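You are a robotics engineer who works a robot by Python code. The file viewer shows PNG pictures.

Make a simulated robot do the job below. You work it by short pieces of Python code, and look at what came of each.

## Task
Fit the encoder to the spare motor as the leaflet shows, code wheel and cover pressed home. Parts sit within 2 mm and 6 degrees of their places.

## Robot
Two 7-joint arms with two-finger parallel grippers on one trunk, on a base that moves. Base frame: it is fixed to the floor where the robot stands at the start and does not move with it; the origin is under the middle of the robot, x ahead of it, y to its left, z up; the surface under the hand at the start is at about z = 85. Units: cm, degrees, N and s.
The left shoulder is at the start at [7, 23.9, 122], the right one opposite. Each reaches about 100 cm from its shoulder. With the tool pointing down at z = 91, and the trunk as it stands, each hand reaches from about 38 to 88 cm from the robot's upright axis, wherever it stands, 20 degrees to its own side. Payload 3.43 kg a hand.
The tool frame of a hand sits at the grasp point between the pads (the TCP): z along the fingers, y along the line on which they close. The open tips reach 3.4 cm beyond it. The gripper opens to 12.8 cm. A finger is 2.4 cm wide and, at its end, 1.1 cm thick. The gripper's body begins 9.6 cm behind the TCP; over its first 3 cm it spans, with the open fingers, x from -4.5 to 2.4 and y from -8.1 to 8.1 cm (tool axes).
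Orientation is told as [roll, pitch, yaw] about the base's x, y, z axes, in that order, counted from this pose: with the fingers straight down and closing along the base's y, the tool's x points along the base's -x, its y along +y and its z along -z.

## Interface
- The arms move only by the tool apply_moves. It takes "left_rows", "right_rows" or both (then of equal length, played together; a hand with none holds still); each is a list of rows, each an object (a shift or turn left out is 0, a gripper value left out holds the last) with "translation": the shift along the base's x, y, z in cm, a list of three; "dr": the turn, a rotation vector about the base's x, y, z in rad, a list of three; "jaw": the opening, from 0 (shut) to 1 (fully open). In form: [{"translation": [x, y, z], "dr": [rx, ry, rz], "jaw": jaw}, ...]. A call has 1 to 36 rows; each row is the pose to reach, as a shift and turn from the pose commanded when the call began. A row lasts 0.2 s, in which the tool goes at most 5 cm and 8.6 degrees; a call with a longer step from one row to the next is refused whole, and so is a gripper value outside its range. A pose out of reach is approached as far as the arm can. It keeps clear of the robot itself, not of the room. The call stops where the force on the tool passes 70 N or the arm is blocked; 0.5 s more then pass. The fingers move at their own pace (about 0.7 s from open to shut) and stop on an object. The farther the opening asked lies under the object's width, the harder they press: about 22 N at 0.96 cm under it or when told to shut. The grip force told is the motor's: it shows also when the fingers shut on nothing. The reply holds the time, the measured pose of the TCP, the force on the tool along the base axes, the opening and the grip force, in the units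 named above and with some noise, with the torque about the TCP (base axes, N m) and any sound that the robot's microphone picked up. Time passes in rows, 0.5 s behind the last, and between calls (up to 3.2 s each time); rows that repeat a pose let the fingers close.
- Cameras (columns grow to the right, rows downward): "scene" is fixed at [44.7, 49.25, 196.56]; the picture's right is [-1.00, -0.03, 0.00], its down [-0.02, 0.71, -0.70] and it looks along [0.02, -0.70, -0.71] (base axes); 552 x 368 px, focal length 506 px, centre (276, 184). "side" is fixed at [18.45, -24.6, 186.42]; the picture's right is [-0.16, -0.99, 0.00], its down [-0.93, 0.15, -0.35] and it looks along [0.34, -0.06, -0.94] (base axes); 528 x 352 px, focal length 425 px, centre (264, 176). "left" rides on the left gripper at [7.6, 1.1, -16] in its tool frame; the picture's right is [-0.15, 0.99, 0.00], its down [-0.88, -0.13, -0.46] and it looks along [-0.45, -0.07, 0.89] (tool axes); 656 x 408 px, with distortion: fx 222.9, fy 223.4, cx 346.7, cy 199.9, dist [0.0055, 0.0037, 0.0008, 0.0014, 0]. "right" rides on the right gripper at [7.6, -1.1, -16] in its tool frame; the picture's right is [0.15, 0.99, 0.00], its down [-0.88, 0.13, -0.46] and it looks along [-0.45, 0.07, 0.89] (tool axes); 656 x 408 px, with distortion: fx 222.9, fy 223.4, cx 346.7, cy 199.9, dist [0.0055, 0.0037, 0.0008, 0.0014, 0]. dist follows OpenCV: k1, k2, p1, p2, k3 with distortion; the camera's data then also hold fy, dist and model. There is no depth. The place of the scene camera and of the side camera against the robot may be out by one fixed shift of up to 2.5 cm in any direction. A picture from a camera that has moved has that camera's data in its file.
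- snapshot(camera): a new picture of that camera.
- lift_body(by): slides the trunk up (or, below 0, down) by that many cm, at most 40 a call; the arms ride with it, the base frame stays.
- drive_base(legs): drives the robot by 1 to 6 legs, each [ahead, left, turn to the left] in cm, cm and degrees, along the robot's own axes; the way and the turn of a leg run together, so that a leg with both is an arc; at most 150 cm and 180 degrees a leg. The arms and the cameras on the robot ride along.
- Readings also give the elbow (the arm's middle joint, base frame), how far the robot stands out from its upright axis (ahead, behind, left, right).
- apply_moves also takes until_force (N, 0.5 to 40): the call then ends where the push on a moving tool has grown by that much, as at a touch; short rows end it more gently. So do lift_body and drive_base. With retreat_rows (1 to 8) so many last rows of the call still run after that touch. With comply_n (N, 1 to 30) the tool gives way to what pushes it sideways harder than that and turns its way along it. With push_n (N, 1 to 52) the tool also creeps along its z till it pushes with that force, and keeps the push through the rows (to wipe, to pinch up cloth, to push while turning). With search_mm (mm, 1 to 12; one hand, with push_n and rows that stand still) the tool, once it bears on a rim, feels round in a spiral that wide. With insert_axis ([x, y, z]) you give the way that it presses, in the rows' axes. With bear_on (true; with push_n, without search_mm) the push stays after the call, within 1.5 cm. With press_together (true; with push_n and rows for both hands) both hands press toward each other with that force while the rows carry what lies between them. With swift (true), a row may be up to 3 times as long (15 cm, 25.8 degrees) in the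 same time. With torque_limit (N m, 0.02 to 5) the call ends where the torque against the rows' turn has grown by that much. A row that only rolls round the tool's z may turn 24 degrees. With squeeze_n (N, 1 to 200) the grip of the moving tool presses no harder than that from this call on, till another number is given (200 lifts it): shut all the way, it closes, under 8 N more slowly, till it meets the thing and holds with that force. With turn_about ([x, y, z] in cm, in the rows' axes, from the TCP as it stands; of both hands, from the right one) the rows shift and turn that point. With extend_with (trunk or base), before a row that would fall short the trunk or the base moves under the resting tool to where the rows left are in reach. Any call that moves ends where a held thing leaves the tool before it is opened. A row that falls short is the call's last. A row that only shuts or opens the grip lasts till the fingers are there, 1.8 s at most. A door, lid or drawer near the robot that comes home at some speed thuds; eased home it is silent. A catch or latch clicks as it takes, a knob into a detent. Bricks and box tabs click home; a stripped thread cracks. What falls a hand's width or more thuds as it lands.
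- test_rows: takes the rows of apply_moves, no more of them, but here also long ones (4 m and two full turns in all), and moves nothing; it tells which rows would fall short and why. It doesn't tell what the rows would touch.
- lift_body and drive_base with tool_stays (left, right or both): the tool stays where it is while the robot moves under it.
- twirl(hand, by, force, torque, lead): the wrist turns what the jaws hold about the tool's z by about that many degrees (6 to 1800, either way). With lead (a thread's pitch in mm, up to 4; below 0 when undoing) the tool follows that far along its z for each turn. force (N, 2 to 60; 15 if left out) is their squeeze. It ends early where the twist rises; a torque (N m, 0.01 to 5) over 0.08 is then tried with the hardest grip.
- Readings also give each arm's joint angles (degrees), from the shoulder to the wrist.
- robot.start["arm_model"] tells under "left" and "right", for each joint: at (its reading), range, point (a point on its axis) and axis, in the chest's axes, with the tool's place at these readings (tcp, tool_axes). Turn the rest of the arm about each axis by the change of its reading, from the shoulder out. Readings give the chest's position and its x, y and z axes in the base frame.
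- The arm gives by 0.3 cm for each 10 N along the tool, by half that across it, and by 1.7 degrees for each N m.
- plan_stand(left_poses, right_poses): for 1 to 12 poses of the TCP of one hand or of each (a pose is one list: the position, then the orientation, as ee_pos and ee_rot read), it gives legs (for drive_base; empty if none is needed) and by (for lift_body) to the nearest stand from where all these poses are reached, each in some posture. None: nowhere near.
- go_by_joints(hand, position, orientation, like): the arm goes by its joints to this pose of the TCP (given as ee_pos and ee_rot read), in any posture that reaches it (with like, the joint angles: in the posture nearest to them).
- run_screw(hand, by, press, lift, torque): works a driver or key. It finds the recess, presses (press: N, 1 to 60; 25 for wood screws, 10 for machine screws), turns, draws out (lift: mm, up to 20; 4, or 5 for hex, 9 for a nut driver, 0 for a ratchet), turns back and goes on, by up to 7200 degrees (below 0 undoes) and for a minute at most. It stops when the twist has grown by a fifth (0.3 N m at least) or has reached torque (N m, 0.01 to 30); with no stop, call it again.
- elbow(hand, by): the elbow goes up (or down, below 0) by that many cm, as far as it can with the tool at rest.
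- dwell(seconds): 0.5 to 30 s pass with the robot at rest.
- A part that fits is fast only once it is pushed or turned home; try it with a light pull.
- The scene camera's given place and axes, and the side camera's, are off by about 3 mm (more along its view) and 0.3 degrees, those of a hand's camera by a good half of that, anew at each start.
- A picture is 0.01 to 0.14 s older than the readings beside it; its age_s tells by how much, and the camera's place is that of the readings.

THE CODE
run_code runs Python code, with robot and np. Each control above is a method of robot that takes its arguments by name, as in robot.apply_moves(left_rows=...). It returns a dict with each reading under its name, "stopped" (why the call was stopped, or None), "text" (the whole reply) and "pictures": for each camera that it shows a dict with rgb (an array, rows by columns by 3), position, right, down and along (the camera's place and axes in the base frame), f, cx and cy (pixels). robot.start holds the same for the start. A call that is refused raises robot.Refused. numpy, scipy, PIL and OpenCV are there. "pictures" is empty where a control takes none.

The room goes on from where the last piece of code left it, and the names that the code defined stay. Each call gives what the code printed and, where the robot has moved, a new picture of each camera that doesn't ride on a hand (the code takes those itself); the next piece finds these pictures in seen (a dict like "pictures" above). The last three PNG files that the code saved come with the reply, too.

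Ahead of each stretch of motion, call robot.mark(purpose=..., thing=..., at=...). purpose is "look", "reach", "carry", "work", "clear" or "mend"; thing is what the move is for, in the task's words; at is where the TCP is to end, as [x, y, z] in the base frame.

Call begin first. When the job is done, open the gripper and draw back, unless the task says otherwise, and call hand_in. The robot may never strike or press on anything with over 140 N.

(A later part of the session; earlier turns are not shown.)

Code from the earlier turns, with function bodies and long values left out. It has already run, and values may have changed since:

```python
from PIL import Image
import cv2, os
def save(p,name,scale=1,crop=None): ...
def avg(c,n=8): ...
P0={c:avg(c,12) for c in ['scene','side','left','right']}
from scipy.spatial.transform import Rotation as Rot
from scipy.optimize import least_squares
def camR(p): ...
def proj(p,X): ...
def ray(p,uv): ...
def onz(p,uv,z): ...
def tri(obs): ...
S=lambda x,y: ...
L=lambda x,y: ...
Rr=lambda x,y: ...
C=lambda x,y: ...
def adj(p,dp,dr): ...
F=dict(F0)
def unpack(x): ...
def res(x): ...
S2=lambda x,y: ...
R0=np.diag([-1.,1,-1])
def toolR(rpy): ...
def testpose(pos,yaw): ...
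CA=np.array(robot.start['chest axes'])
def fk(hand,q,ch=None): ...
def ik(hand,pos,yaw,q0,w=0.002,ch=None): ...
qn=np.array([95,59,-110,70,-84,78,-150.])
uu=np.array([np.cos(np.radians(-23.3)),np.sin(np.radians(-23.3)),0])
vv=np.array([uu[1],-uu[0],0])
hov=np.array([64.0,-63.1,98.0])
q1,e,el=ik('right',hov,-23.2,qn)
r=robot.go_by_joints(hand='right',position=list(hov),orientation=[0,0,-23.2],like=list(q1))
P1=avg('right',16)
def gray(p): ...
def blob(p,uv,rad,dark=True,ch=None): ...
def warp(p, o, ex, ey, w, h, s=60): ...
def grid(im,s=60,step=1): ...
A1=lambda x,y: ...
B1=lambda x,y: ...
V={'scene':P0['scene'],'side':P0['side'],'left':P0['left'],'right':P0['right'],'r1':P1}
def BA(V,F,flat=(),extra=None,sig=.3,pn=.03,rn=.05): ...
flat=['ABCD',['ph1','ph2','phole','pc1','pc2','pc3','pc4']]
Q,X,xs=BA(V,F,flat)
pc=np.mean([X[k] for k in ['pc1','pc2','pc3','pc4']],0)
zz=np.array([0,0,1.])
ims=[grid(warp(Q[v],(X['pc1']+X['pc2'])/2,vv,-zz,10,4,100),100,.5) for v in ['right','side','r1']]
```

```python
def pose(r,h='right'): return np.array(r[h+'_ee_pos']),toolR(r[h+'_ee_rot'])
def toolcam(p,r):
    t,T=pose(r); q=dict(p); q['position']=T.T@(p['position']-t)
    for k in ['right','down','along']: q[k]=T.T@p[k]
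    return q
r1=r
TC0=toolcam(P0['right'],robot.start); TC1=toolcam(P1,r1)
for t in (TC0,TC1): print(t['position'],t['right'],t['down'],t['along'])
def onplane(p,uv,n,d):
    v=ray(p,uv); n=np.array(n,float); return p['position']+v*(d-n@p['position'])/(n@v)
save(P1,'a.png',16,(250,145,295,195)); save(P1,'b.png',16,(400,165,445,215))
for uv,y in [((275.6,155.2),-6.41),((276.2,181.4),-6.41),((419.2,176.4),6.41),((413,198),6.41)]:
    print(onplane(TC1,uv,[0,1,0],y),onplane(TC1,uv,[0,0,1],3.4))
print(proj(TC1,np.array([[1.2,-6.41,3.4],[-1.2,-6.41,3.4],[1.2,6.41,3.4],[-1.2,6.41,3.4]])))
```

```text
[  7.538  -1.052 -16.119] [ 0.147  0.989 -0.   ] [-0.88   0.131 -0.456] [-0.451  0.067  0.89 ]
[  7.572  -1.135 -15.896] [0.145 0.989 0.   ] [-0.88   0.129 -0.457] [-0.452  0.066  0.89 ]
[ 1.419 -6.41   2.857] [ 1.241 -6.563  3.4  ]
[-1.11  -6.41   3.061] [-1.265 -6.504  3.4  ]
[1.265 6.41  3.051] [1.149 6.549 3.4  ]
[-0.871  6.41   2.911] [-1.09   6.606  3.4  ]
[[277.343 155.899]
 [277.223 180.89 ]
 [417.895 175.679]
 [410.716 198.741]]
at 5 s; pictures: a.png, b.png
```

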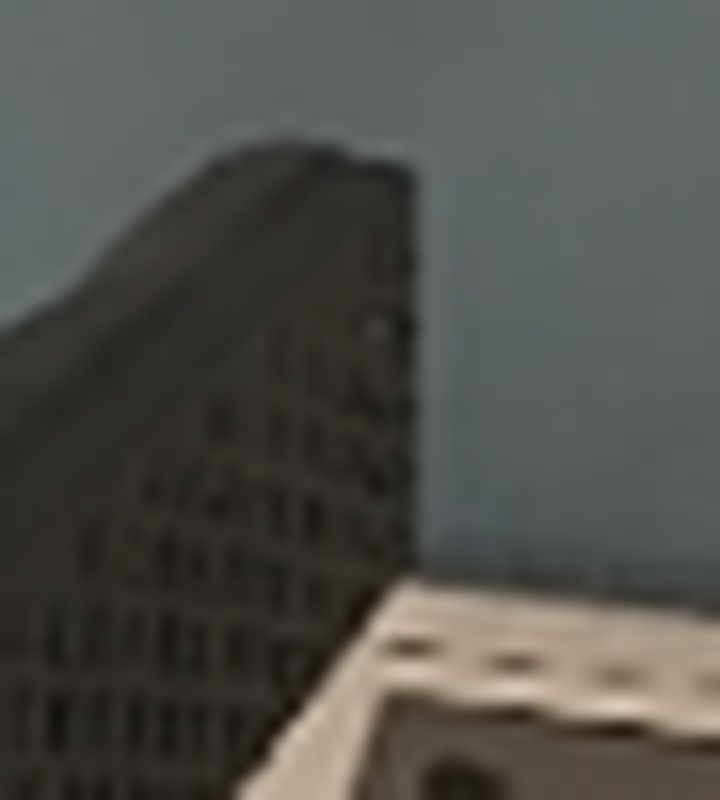

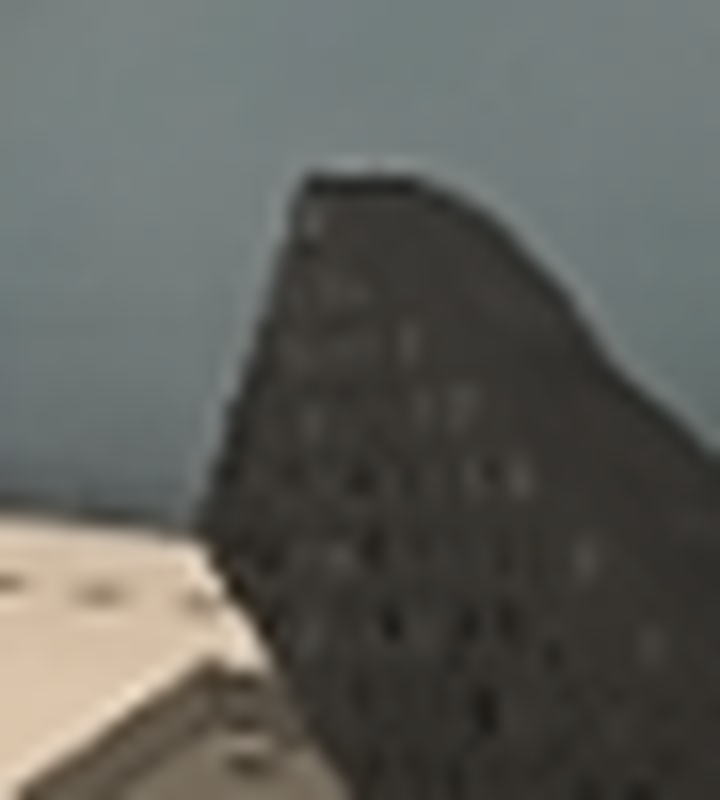

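```python
s=robot.snapshot(camera='right'); print(s['text'],s['taken'])
s=robot.snapshot(camera='left'); pl=s['pictures']['left']; print(pl['position'],P0['left']['position'])
print(toolcam(P0['left'],{'right_ee_pos':robot.start['left_ee_pos'],'right_ee_rot':robot.start['left_ee_rot']})['position'],toolcam(pl,{'right_ee_pos':r['left_ee_pos'],'right_ee_rot':r['left_ee_rot']})['position'])
print(r['right_ee_pos'],r['right_ee_rot'],repr(P1['position']),repr(P1['along']))
print(robot.start['pictures'].keys(), seen.keys())
CHn=np.array(r['chest position']); 
CAs=CA; CA=np.array(r['chest axes']); print(fk('right',r['right_joint angles'],CHn)[0],fk('left',r['left_joint angles'],CHn)[0]); CA=CAs; print(fk('left',robot.start['left_joint angles'])[0])
t=robot.test_rows(right_rows=[{'translation':[0,0,-4]},{'translation':[0,0,-8]}]); print(t)
```

```text
taken 
[ 51.45  -0.44 132.55] [ 51.4   -0.4  132.54]
[  7.56    1.098 -15.878] [  7.568   1.088 -15.875]
[64.08, -63.18, 98.01] [0.1, 0.2, -23.1] array([ 56.71, -61.3 , 113.93]) array([ 0.439, -0.114, -0.891])
dict_keys(['scene', 'right', 'left', 'side']) dict_keys(['scene', 'side'])
[ 63.783 -62.91   98.322] [ 58.723  -1.272 116.856]
[ 58.541  -1.277 116.818]
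{'stopped': None, 'text': 'every row is in reach', 'every row is in reach': '', 'pictures': {}}
at 5 s; pictures: scene, side
```

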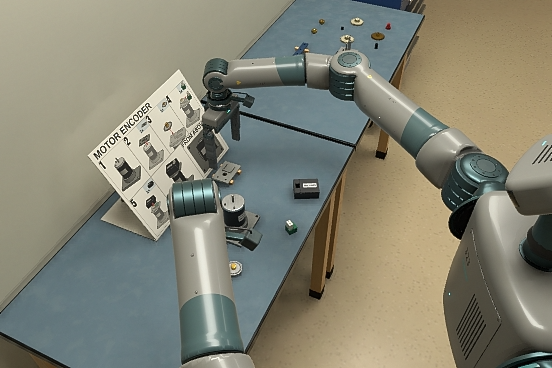

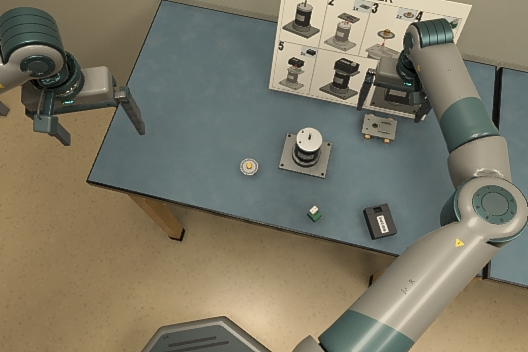

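```python
MP=np.array([7.56,-1.12,-16.0])
MR=camR(dict(right=(TC0['right']+TC1['right'])/2,down=(TC0['down']+TC1['down'])/2,along=(TC0['along']+TC1['along'])/2))
def campose(p):
    T=camR(p).T@MR
    return p['position']-T@MP,T
def rpy(T): return Rot.from_matrix(T@R0.T).as_euler('xyz',degrees=True)
t,T=campose(P1); print(t,rpy(T))
t,T=campose(P0['right']); print(t,rpy(T))
LOG=[]
def brief(r):
    return f"t={r.get('clock')} pos={r['right_ee_pos']} rot={r['right_ee_rot']} F={r['right_ft_force']} Tq={r['right_ft_torque']} gap={r['right_finger_gap']} grip={r['right_grip_force']} q={r['right_joint angles']} stopped={r['stopped']}"+''.join('\n   '+l for l in r['text'].split('\n') if not l.startswith(('left_','right_','clock','trunk','robot x','stands','chest')))
def ease(n): 
    s=np.arange(1,n+1)/n; return 0.5*s+0.5*(3*s**2-2*s**3) if n<4 else (1-np.cos(np.pi*s))/2*0.7+0.3*s
def rows_line(d,dr=(0,0,0),n=5,jaw=None,jaw0=None):
    rows=[]
    for s in ease(n):
        row={'translation':[float(x) for x in np.array(d)*s],'dr':[float(x) for x in np.array(dr)*s]}
        if jaw is not None: row['jaw']=float(jaw if jaw0 is None else jaw0+(jaw-jaw0)*s)
        rows.append(row)
    return rows
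def go(rows,**k):
    global r
    r=robot.apply_moves(right_rows=rows,**k); LOG.append(r); print(brief(r)); return r
def rot_to(T,yaw): return Rot.from_matrix(toolR([0,0,yaw])@T.T).as_rotvec()
t,T=campose(P1)
d=np.array([pc[0],pc[1],86.99-0.55+3.4])-t; dr=rot_to(T,-23.1); print(d,np.degrees(dr))
go(rows_line(d,dr,6,jaw=9.7/12.8))
P2=avg('right',16); r2=r; t,T=campose(P2); print(t,rpy(T))
save(P2,'a.png',8,(265,125,430,225))
```

```text
[ 64.063 -63.201  97.907] [  0.085   0.186 -23.161]
[ 36.207 -48.33  117.237] [0.115 0.114 0.061]
[ 0.114  0.046 -8.067] [-0.151 -0.137  0.061]
t=7.1 pos=[64.3, -63.03, 89.92] rot=[-0.1, -0.3, -23.1] F=[0.3, 0.6, 0.3] Tq=[-0.01, -0.01, 0.0] gap=9.71 grip=0.0 q=[88.9, 60.6, -103.8, 61.8, -83.8, 76.5, -156.3] stopped=None
   right joints allow a turn about the tool's z of: [330.0, -10.0]
[ 64.356 -62.992  89.902] [ -0.165  -0.189 -23.048]
at 7 s; pictures: scene, side, a.png
```

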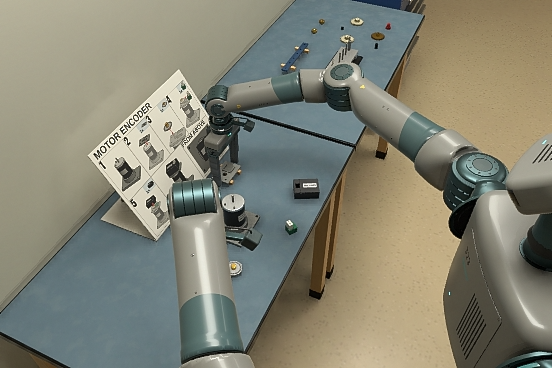

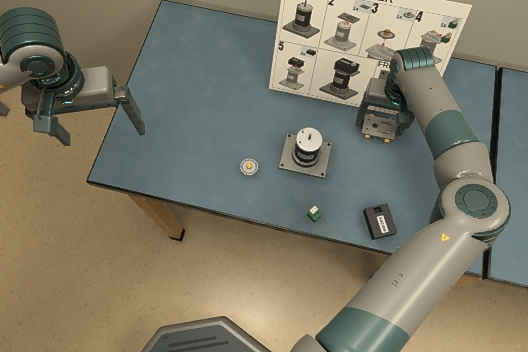

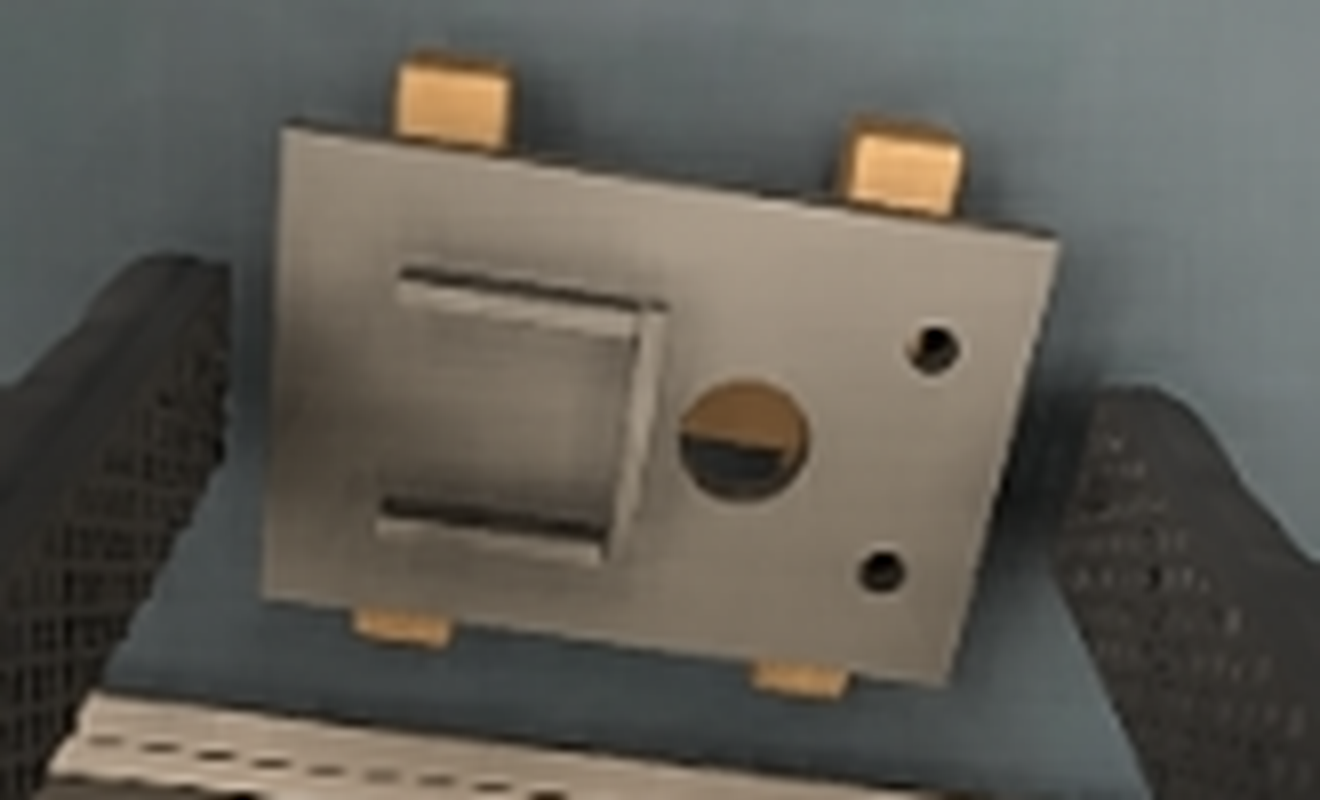

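```python
A2=lambda x,y:np.array([265+x/8,125+y/8])
V['r2']=P2
for k,q in dict(pc2=(281,127),pc1=(1060,240),pc4=(947,685),pc3=(262,597),phole=(744,440),ph1=(932,350),ph2=(882,572)).items(): F[k]['r2']=A2(*q)
Q,X,xs=BA(V,F,flat)
def intool(p):
    q=dict(p); q['position']=MP.copy(); q['right'],q['down'],q['along']=MR; return q
t,T=campose(Q['r2'])
for k in ['pc1','pc2','pc3','pc4','phole']: print(k,T.T@(X[k]-t))
TC=intool(P2)
for uv,y in [(A2(232,265),-4.855),(A2(1097,390),4.855)]:
    print(onplane(TC,uv,[0,1,0],y),onplane(TC,uv,[0,0,1],3.4))
for uv,y in [((275.95,155.1),-6.41),((419.0,175.9),6.41)]:
    print(onplane(TC,uv,[0,1,0],y),onplane(TC,uv,[0,0,1],3.4))
save(seen['scene'],'a.png',12,(190,135,260,200)); save(seen['side'],'b.png',12,(345,85,425,150))
PL=avg('left',12); save(PL,'c.png',10,(0,130,130,230))
```

```text
cost 12.870337347870894 shift [ 1.256 -0.829 -0.49 ] handcam [0.033 0.036 0.085] [0.006 0.009 0.019] +- [0.127 0.141 0.166] [0.103 0.103 0.115]
A [ 65.802 -39.693  86.215] [0.16 0.14 0.19] {'side': (-0.1, 0.1), 'left': (-0.0, 0.2), 'r1': (-0.0, -0.0)}
B [ 61.718 -49.238  86.217] [0.15 0.13 0.19] {'side': (-0.0, 0.0), 'right': (0.0, -0.1), 'r1': (-0.0, 0.0)}
C [ 54.001 -45.945  86.215] [0.15 0.13 0.19] {'side': (0.2, 0.1), 'left': (-0.0, -0.0), 'right': (-0.1, 0.1), 'scene': (-0.1, 0.1), 'r1': (0.1, 0.0)}
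D [ 58.067 -36.419  86.216] [0.15 0.14 0.19] {'side': (0.0, -0.1), 'left': (0.0, 0.0), 'right': (0.1, -0.2)}
hub [ 58.993 -28.129  87.079] [0.16 0.15 0.22] {'side': (0.0, -0.1), 'left': (-0.0, -0.0), 'right': (0.1, -0.1)}
phole [ 64.68  -62.024  86.972] [0.15 0.13 0.2 ] {'side': (0.0, 0.4), 'left': (-0.0, 0.1), 'right': (0.0, -0.0), 'scene': (0.1, -0.0), 'r1': (0.1, 0.1), 'r2': (-0.0, -0.0)}
ph1 [ 64.166 -59.752  86.973] [0.15 0.13 0.2 ] {'side': (-0.0, 0.0), 'left': (-0.1, 0.0), 'right': (0.1, -0.2), 'scene': (0.2, 0.1), 'r1': (-0.1, 0.2), 'r2': (0.1, 0.0)}
ph2 [ 66.714 -60.834  86.972] [0.16 0.13 0.2 ] {'side': (-0.0, -0.1), 'left': (0.0, -0.1), 'right': (0.1, 0.1), 'scene': (0.1, -0.0), 'r1': (0.0, 0.0), 'r2': (-0.0, -0.0)}
conn [ 44.637 -41.489  88.841] [0.14 0.14 0.19] {'side': (-0.0, -0.1), 'left': (0.0, -0.1), 'right': (-0.1, 0.0)}
shaftbase [ 59.877 -42.806  95.578] [0.15 0.14 0.17] {'side': (-0.1, -0.1), 'left': (-0.1, -0.5), 'scene': (0.1, 0.1), 'r1': (0.0, 0.1)}
shafttip [ 59.896 -42.785  98.192] [0.15 0.16 0.19] {'side': (-0.1, 0.1), 'left': (0.0, -0.1), 'scene': (-0.2, -0.4)}
pc1 [ 63.294 -58.2    86.97 ] [0.15 0.13 0.2 ] {'r1': (-0.0, -0.3), 'right': (-0.0, 0.5), 'side': (0.1, -0.2), 'r2': (0.0, 0.0)}
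pc3 [ 65.162 -68.061  86.977] [0.15 0.13 0.2 ] {'side': (-0.2, 0.1), 'left': (0.1, -0.1), 'right': (-0.0, 0.0), 'scene': (-0.3, 0.1), 'r1': (0.2, 0.2), 'r2': (-0.4, -0.1)}
pc4 [ 68.422 -60.372  86.975] [0.16 0.13 0.2 ] {'side': (-0.1, 0.0), 'left': (0.1, 0.3), 'r1': (-0.0, -0.1), 'r2': (-0.0, 0.0)}
pc2 [ 60.033 -65.893  86.971] [0.14 0.13 0.2 ] {'r1': (0.0, -0.1), 'right': (-0.1, -0.0), 'side': (0.5, -0.2), 'r2': (0.1, -0.0)}
pin2tip [ 61.904 -41.564  96.087] [0.15 0.14 0.17] {'r1': (-0.0, -0.1), 'left': (0.0, 0.2)}
pc1 [2.919 3.981 2.849]
pc2 [ 2.904 -4.375  2.871]
pc3 [-2.665 -4.359  2.883]
pc4 [-2.65   3.992  2.861]
phole [0.145 1.007 2.864]
[ 1.305 -4.855  2.978] [ 1.166 -4.938  3.4  ]
[1.277 4.855 2.977] [1.137 4.988 3.4  ]
[ 1.354 -6.41   2.955] [ 1.208 -6.534  3.4  ]
[1.305 6.41  2.961] [1.16  6.584 3.4  ]
at 7 s; pictures: a.png, b.png, c.png
```

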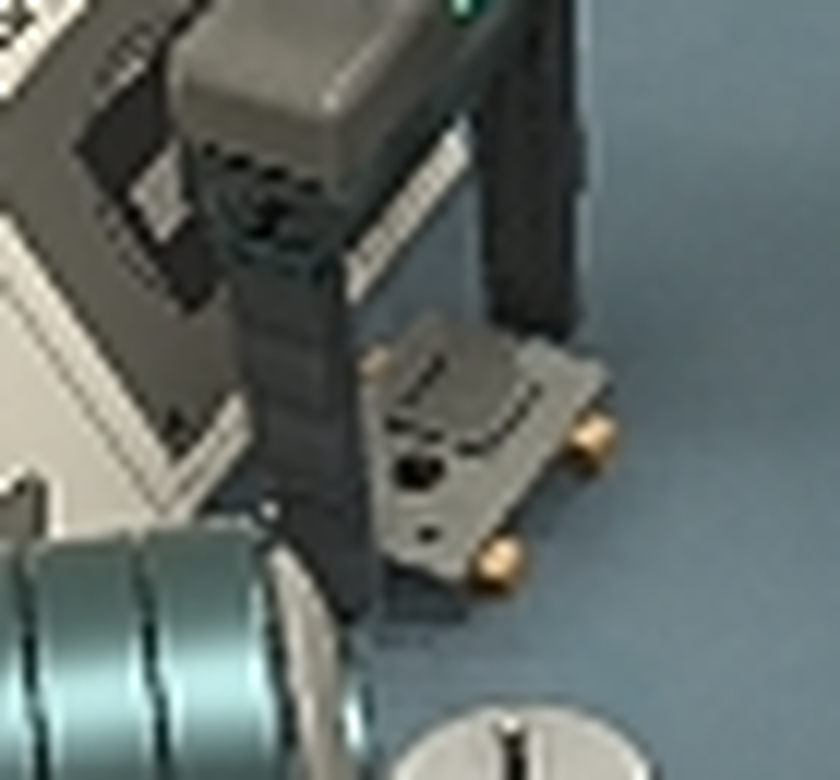

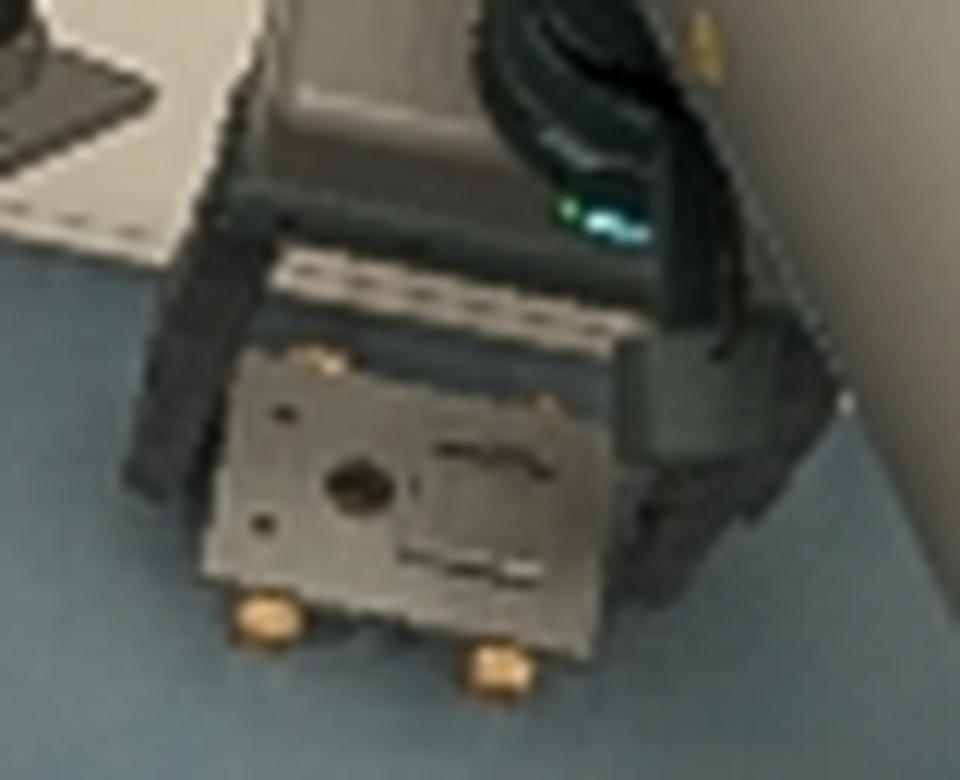

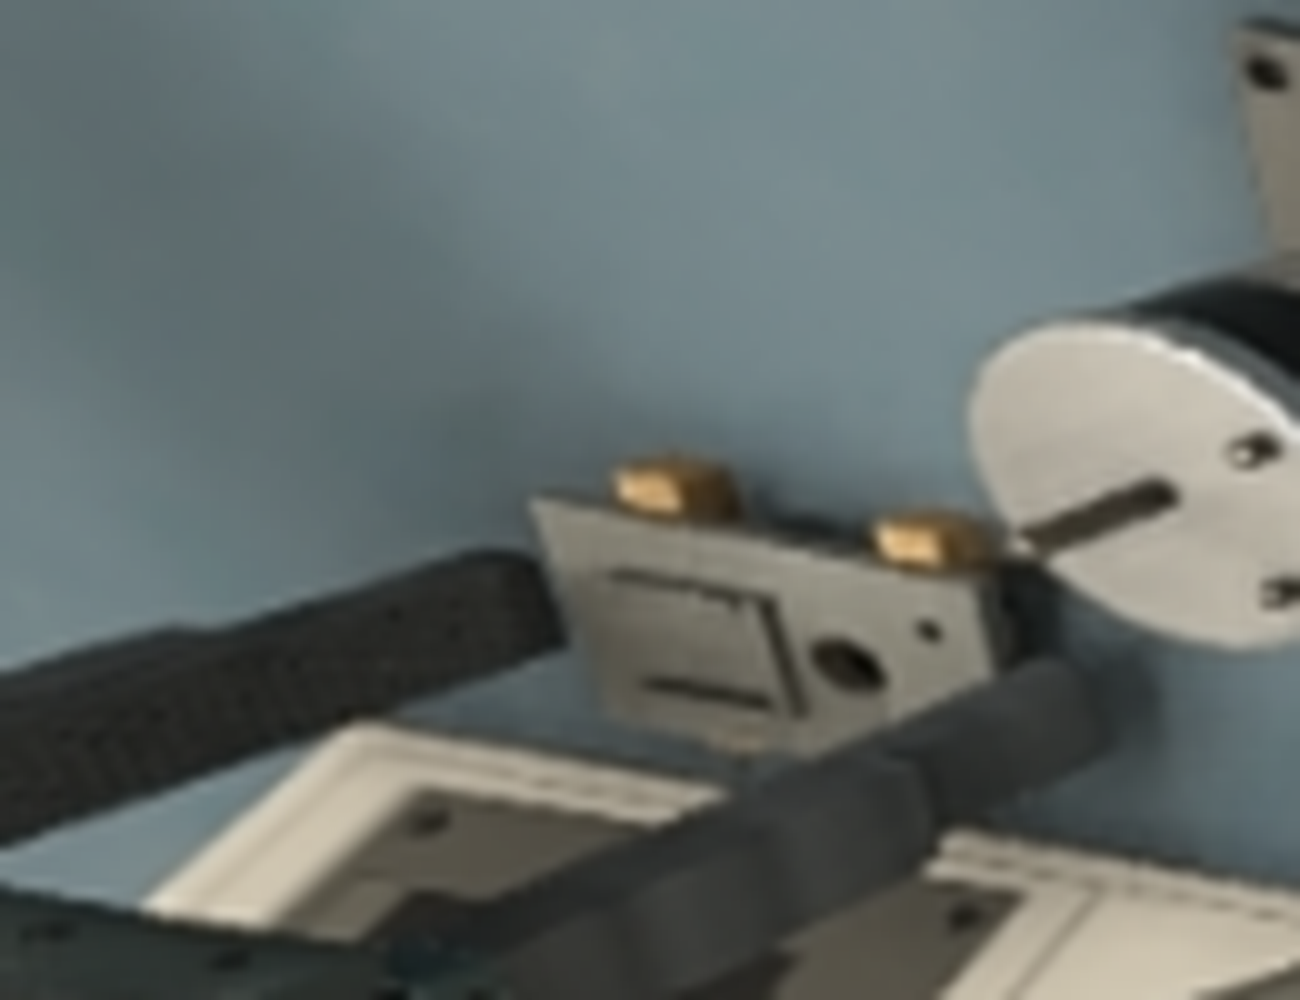

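```python
def overlay(p,pts,crop,scale,name,lines=None,col=(255,0,0)):
    im=Image.fromarray(np.asarray(p['rgb']).astype(np.uint8)).crop(crop); im=np.array(im.resize((im.width*scale,im.height*scale),Image.BICUBIC))
    f=lambda P:((proj(p,np.array(P))-np.array(crop[:2]))*scale)
    if pts is not None and len(pts):
        for q in f(pts): cv2.drawMarker(im,(int(round(q[0])),int(round(q[1]))),col,cv2.MARKER_CROSS,9,1)
    for i,l in enumerate(lines or []):
        cv2.polylines(im,[np.round(f(l)*16).astype(np.int32)],False,[(255,0,0),(0,255,0),(0,200,255),(255,255,0),(255,0,255)][i%5],1,cv2.LINE_AA,4)
    if name: Image.fromarray(im).save(name)
    return im
PLc=adj(PL,xs[15:18],xs[18:21])
t,T=campose(Q['r2']); W=lambda P:np.array(P)@T.T+t
ln=[W([[1.2,-4.855,0],[1.2,-4.855,z],[-1.2,-4.855,z],[-1.2,-4.855,0]]) for z in (3.0,3.4)]+[W([[1.2,5.95,0],[1.2,5.95,z],[-1.2,5.95,z],[-1.2,5.95,0]]) for z in (3.0,3.4)]+[[X[k] for k in ['pc1','pc2','pc3','pc4','pc1']]]
overlay(PLc,None,(35,170,125,215),16,'a.png',ln)
sc=dict(Q['scene']); sc['rgb']=seen['scene']['rgb']; overlay(sc,None,(205,150,250,195),20,'b.png',ln)
```

```text
at 7 s; pictures: a.png, b.png
```

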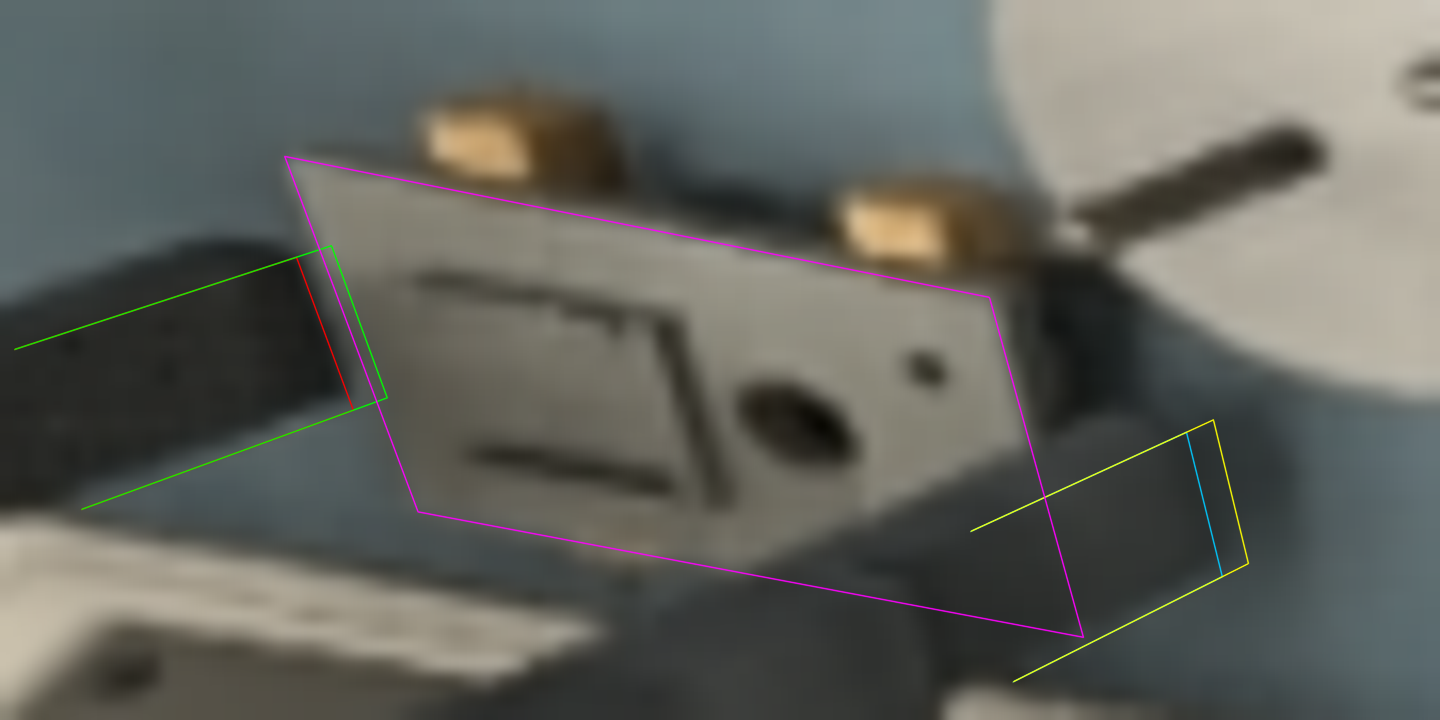

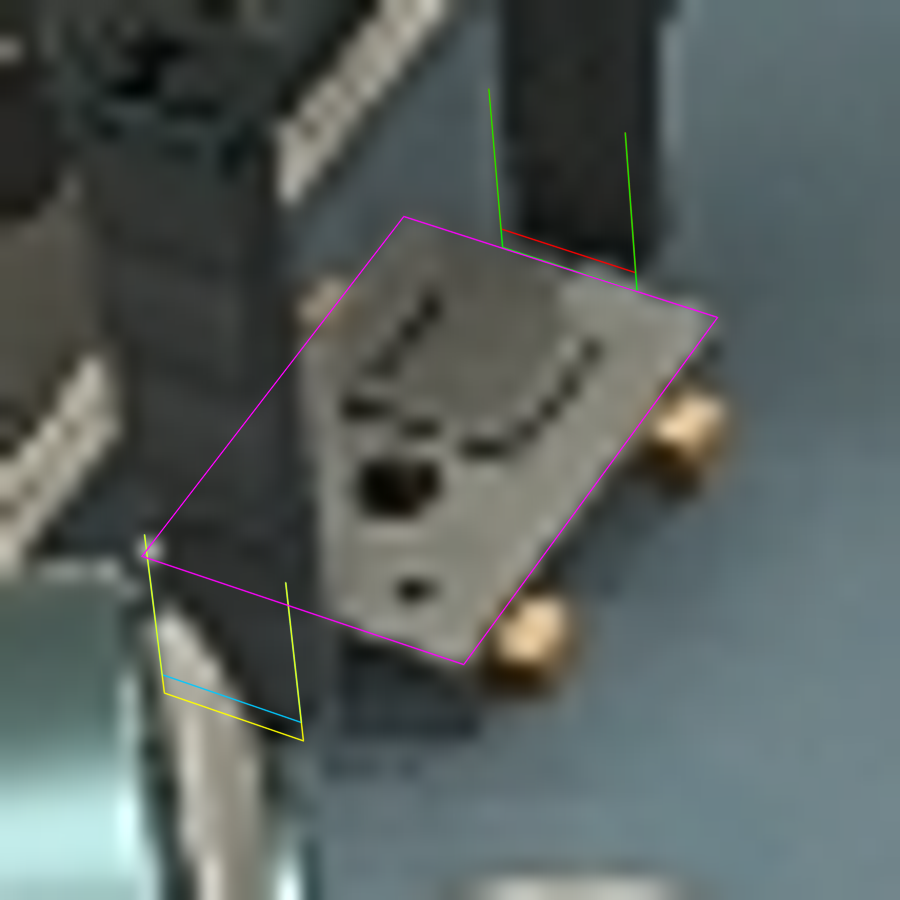

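```python
t,T=campose(P2)
d=T@np.array([0.12,-0.19,0])+np.array([0,0,-0.42])
rows=rows_line(d,n=2)
for g in (9.0,8.3,7.3,7.3): rows.append({'translation':list(d),'jaw':g/12.8})
go(rows)
P3=avg('right',16); t,T=campose(P3); print(t,rpy(T))
save(P3,'a.png',8,(265,125,430,225))
```

```text
t=9.3 pos=[63.99, -63.12, 89.53] rot=[0.0, -0.2, -23.1] F=[-0.6, -0.8, 1.8] Tq=[-0.01, -0.03, -0.04] gap=8.29 grip=20.1 q=[88.4, 60.8, -103.7, 61.8, -83.7, 76.1, -156.5] stopped=None
   right joints allow a turn about the tool's z of: [330.0, -10.0]
[ 63.956 -63.148  89.492] [ -0.008  -0.014 -23.092]
at 9 s; pictures: scene, side, a.png
```

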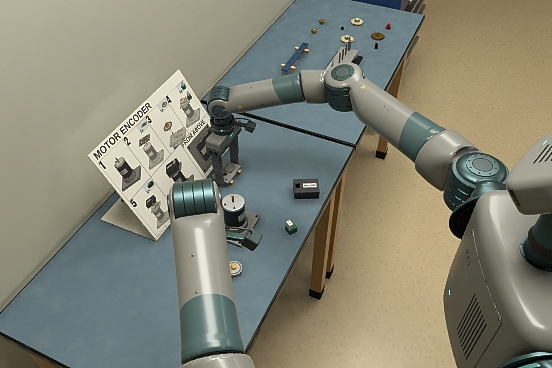

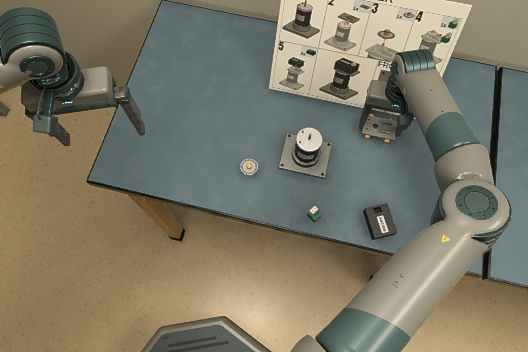

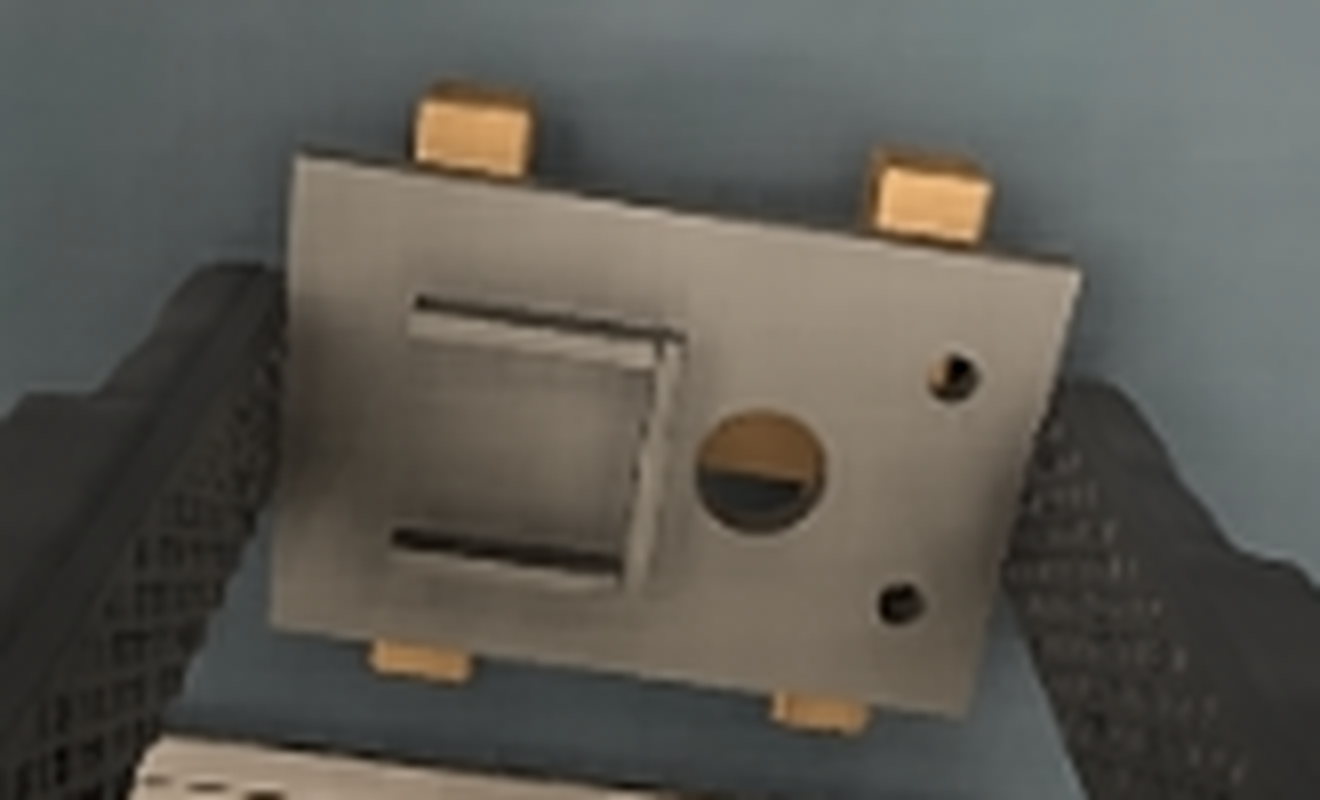

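```python
from scipy.interpolate import CubicSpline, PchipInterpolator
def rows_path(wps,n,drs=None,jaws=None):
    # wps: shifts from the present commanded pose; smooth path through them
    P=np.vstack([[0,0,0],wps]); D=np.vstack([[0,0,0],drs]) if drs is not None else np.zeros_like(P)
    seg=np.maximum(np.linalg.norm(np.diff(P,axis=0),axis=1),np.degrees(np.linalg.norm(np.diff(D,axis=0),axis=1))*5/8.6)
    s=np.r_[0,np.cumsum(seg)]; s/=s[-1]
    fp=PchipInterpolator(s,P); fd=PchipInterpolator(s,D)
    # trapezoid speed
    v=np.minimum(1,np.minimum(np.arange(1,n+1),np.arange(n,0,-1))/3.0); e=np.cumsum(v)/v.sum()
    rows=[]
    for x in e:
        row={'translation':[float(a) for a in fp(x)],'dr':[float(a) for a in fd(x)]}
        if jaws is not None: row['jaw']=float(np.interp(x,s,jaws))
        rows.append(row)
    T_=np.array([[0,0,0]]+[q['translation'] for q in rows]); D_=np.array([[0,0,0]]+[q['dr'] for q in rows])
    print('max step',np.linalg.norm(np.diff(T_,axis=0),axis=1).max().round(2),np.degrees(np.linalg.norm(np.diff(D_,axis=0),axis=1).max()).round(2))
    return rows
t,T=campose(P3)
sh=X['shaftbase'].copy()
goal=sh+5.2*vv+5*uu; goal[2]=102.3
d=goal-t
rows=rows_path([[0,0,2.0],[d[0]*.15,d[1]*.15,8.5],[d[0]*.6,d[1]*.6,d[2]],d],12)
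print(robot.test_rows(right_rows=rows)['text'])
robot.mark(purpose='carry',thing='encoder base plate',at=list(sh+1.2*vv+[0,0,3.0]))
go(rows)
P4=avg('right',16); t,T=campose(P4); print(t,rpy(T))
save(P4,'a.png',2); save(P4,'b.png',7,(285,70,485,225))
```

```text
max step 2.42 0.0
every row is in reach
t=12.0 pos=[62.53, -52.58, 102.26] rot=[-0.1, -0.2, -23.2] F=[-0.1, -0.1, 0.7] Tq=[0.02, 0.02, 0.0] gap=7.38 grip=0.0 q=[101.9, 62.7, -101.7, 82.9, -84.9, 89.5, -137.1] stopped=stopped in row 12 (right hand): the held thing left the tool; the commanded pose is now the measured one
   right joints allow a turn about the tool's z of: [310.0, -30.0]
   heard: thud
   stopped in row 12 (right hand): the held thing left the tool; the commanded pose is now the measured one
[ 62.497 -52.556 102.298] [ -0.119  -0.076 -23.192]
at 12 s; pictures: scene, side, a.png, b.png
```

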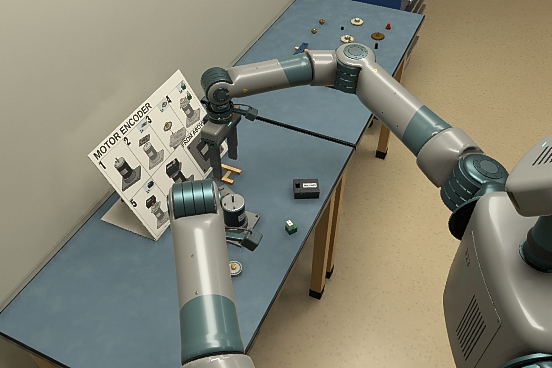

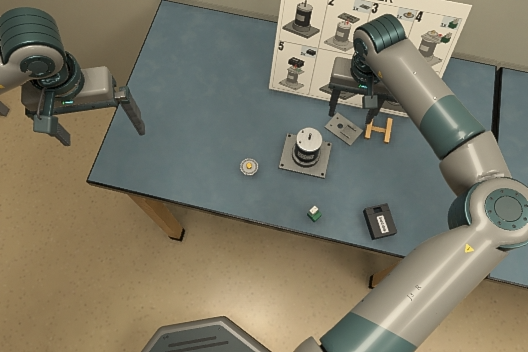

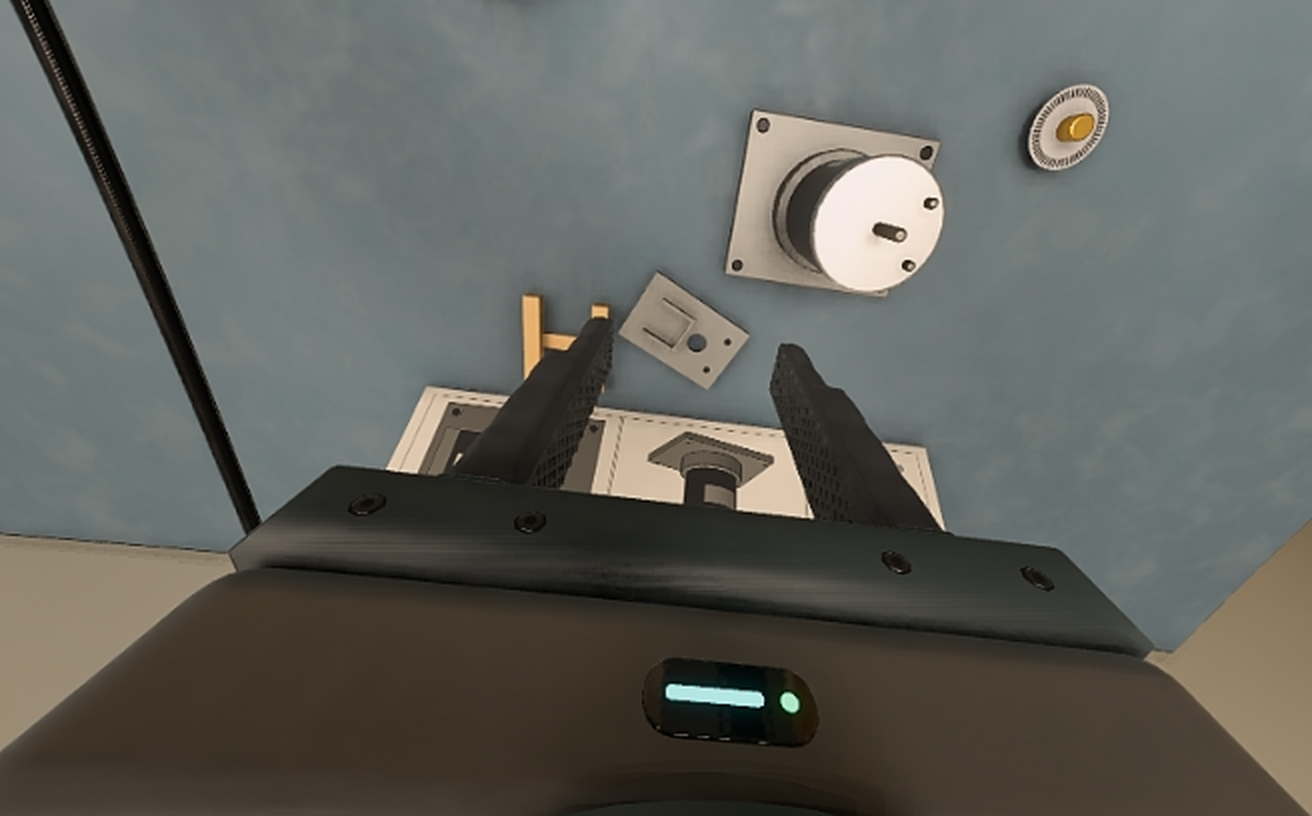

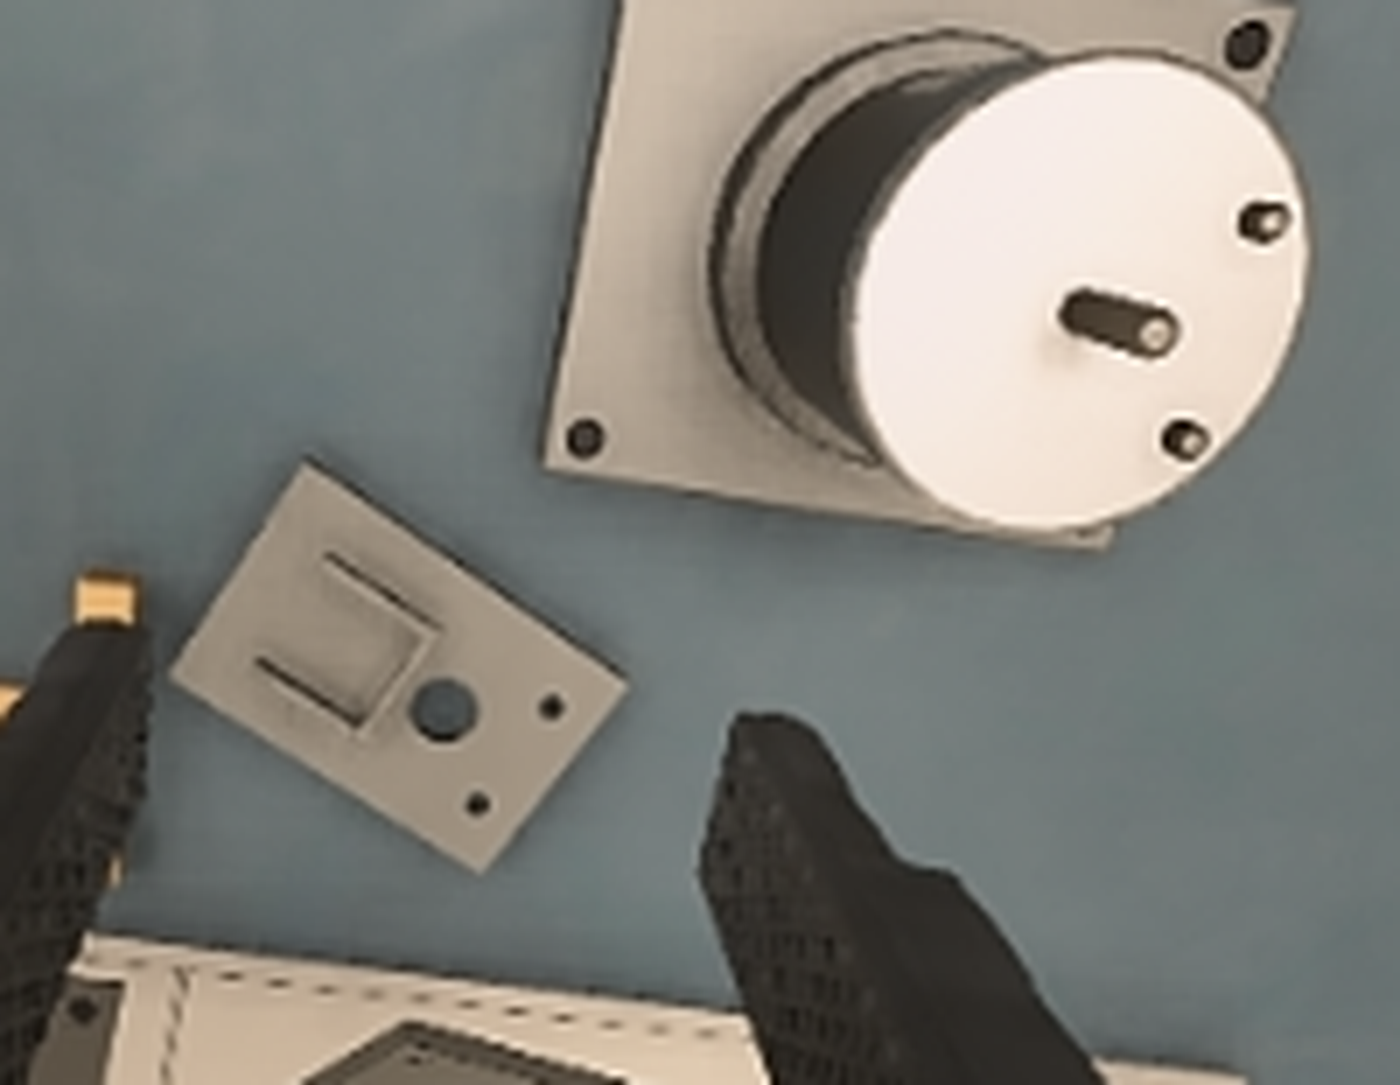

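```python
save(P4,'a.png',16,(400,70,480,152)); save(P4,'b.png',14,(300,128,400,202))
PL4=avg('left',12); PS4=avg('side',8); save(PL4,'c.png',8,(30,120,200,230))
```

```text
at 12 s; pictures: a.png, b.png, c.png
```

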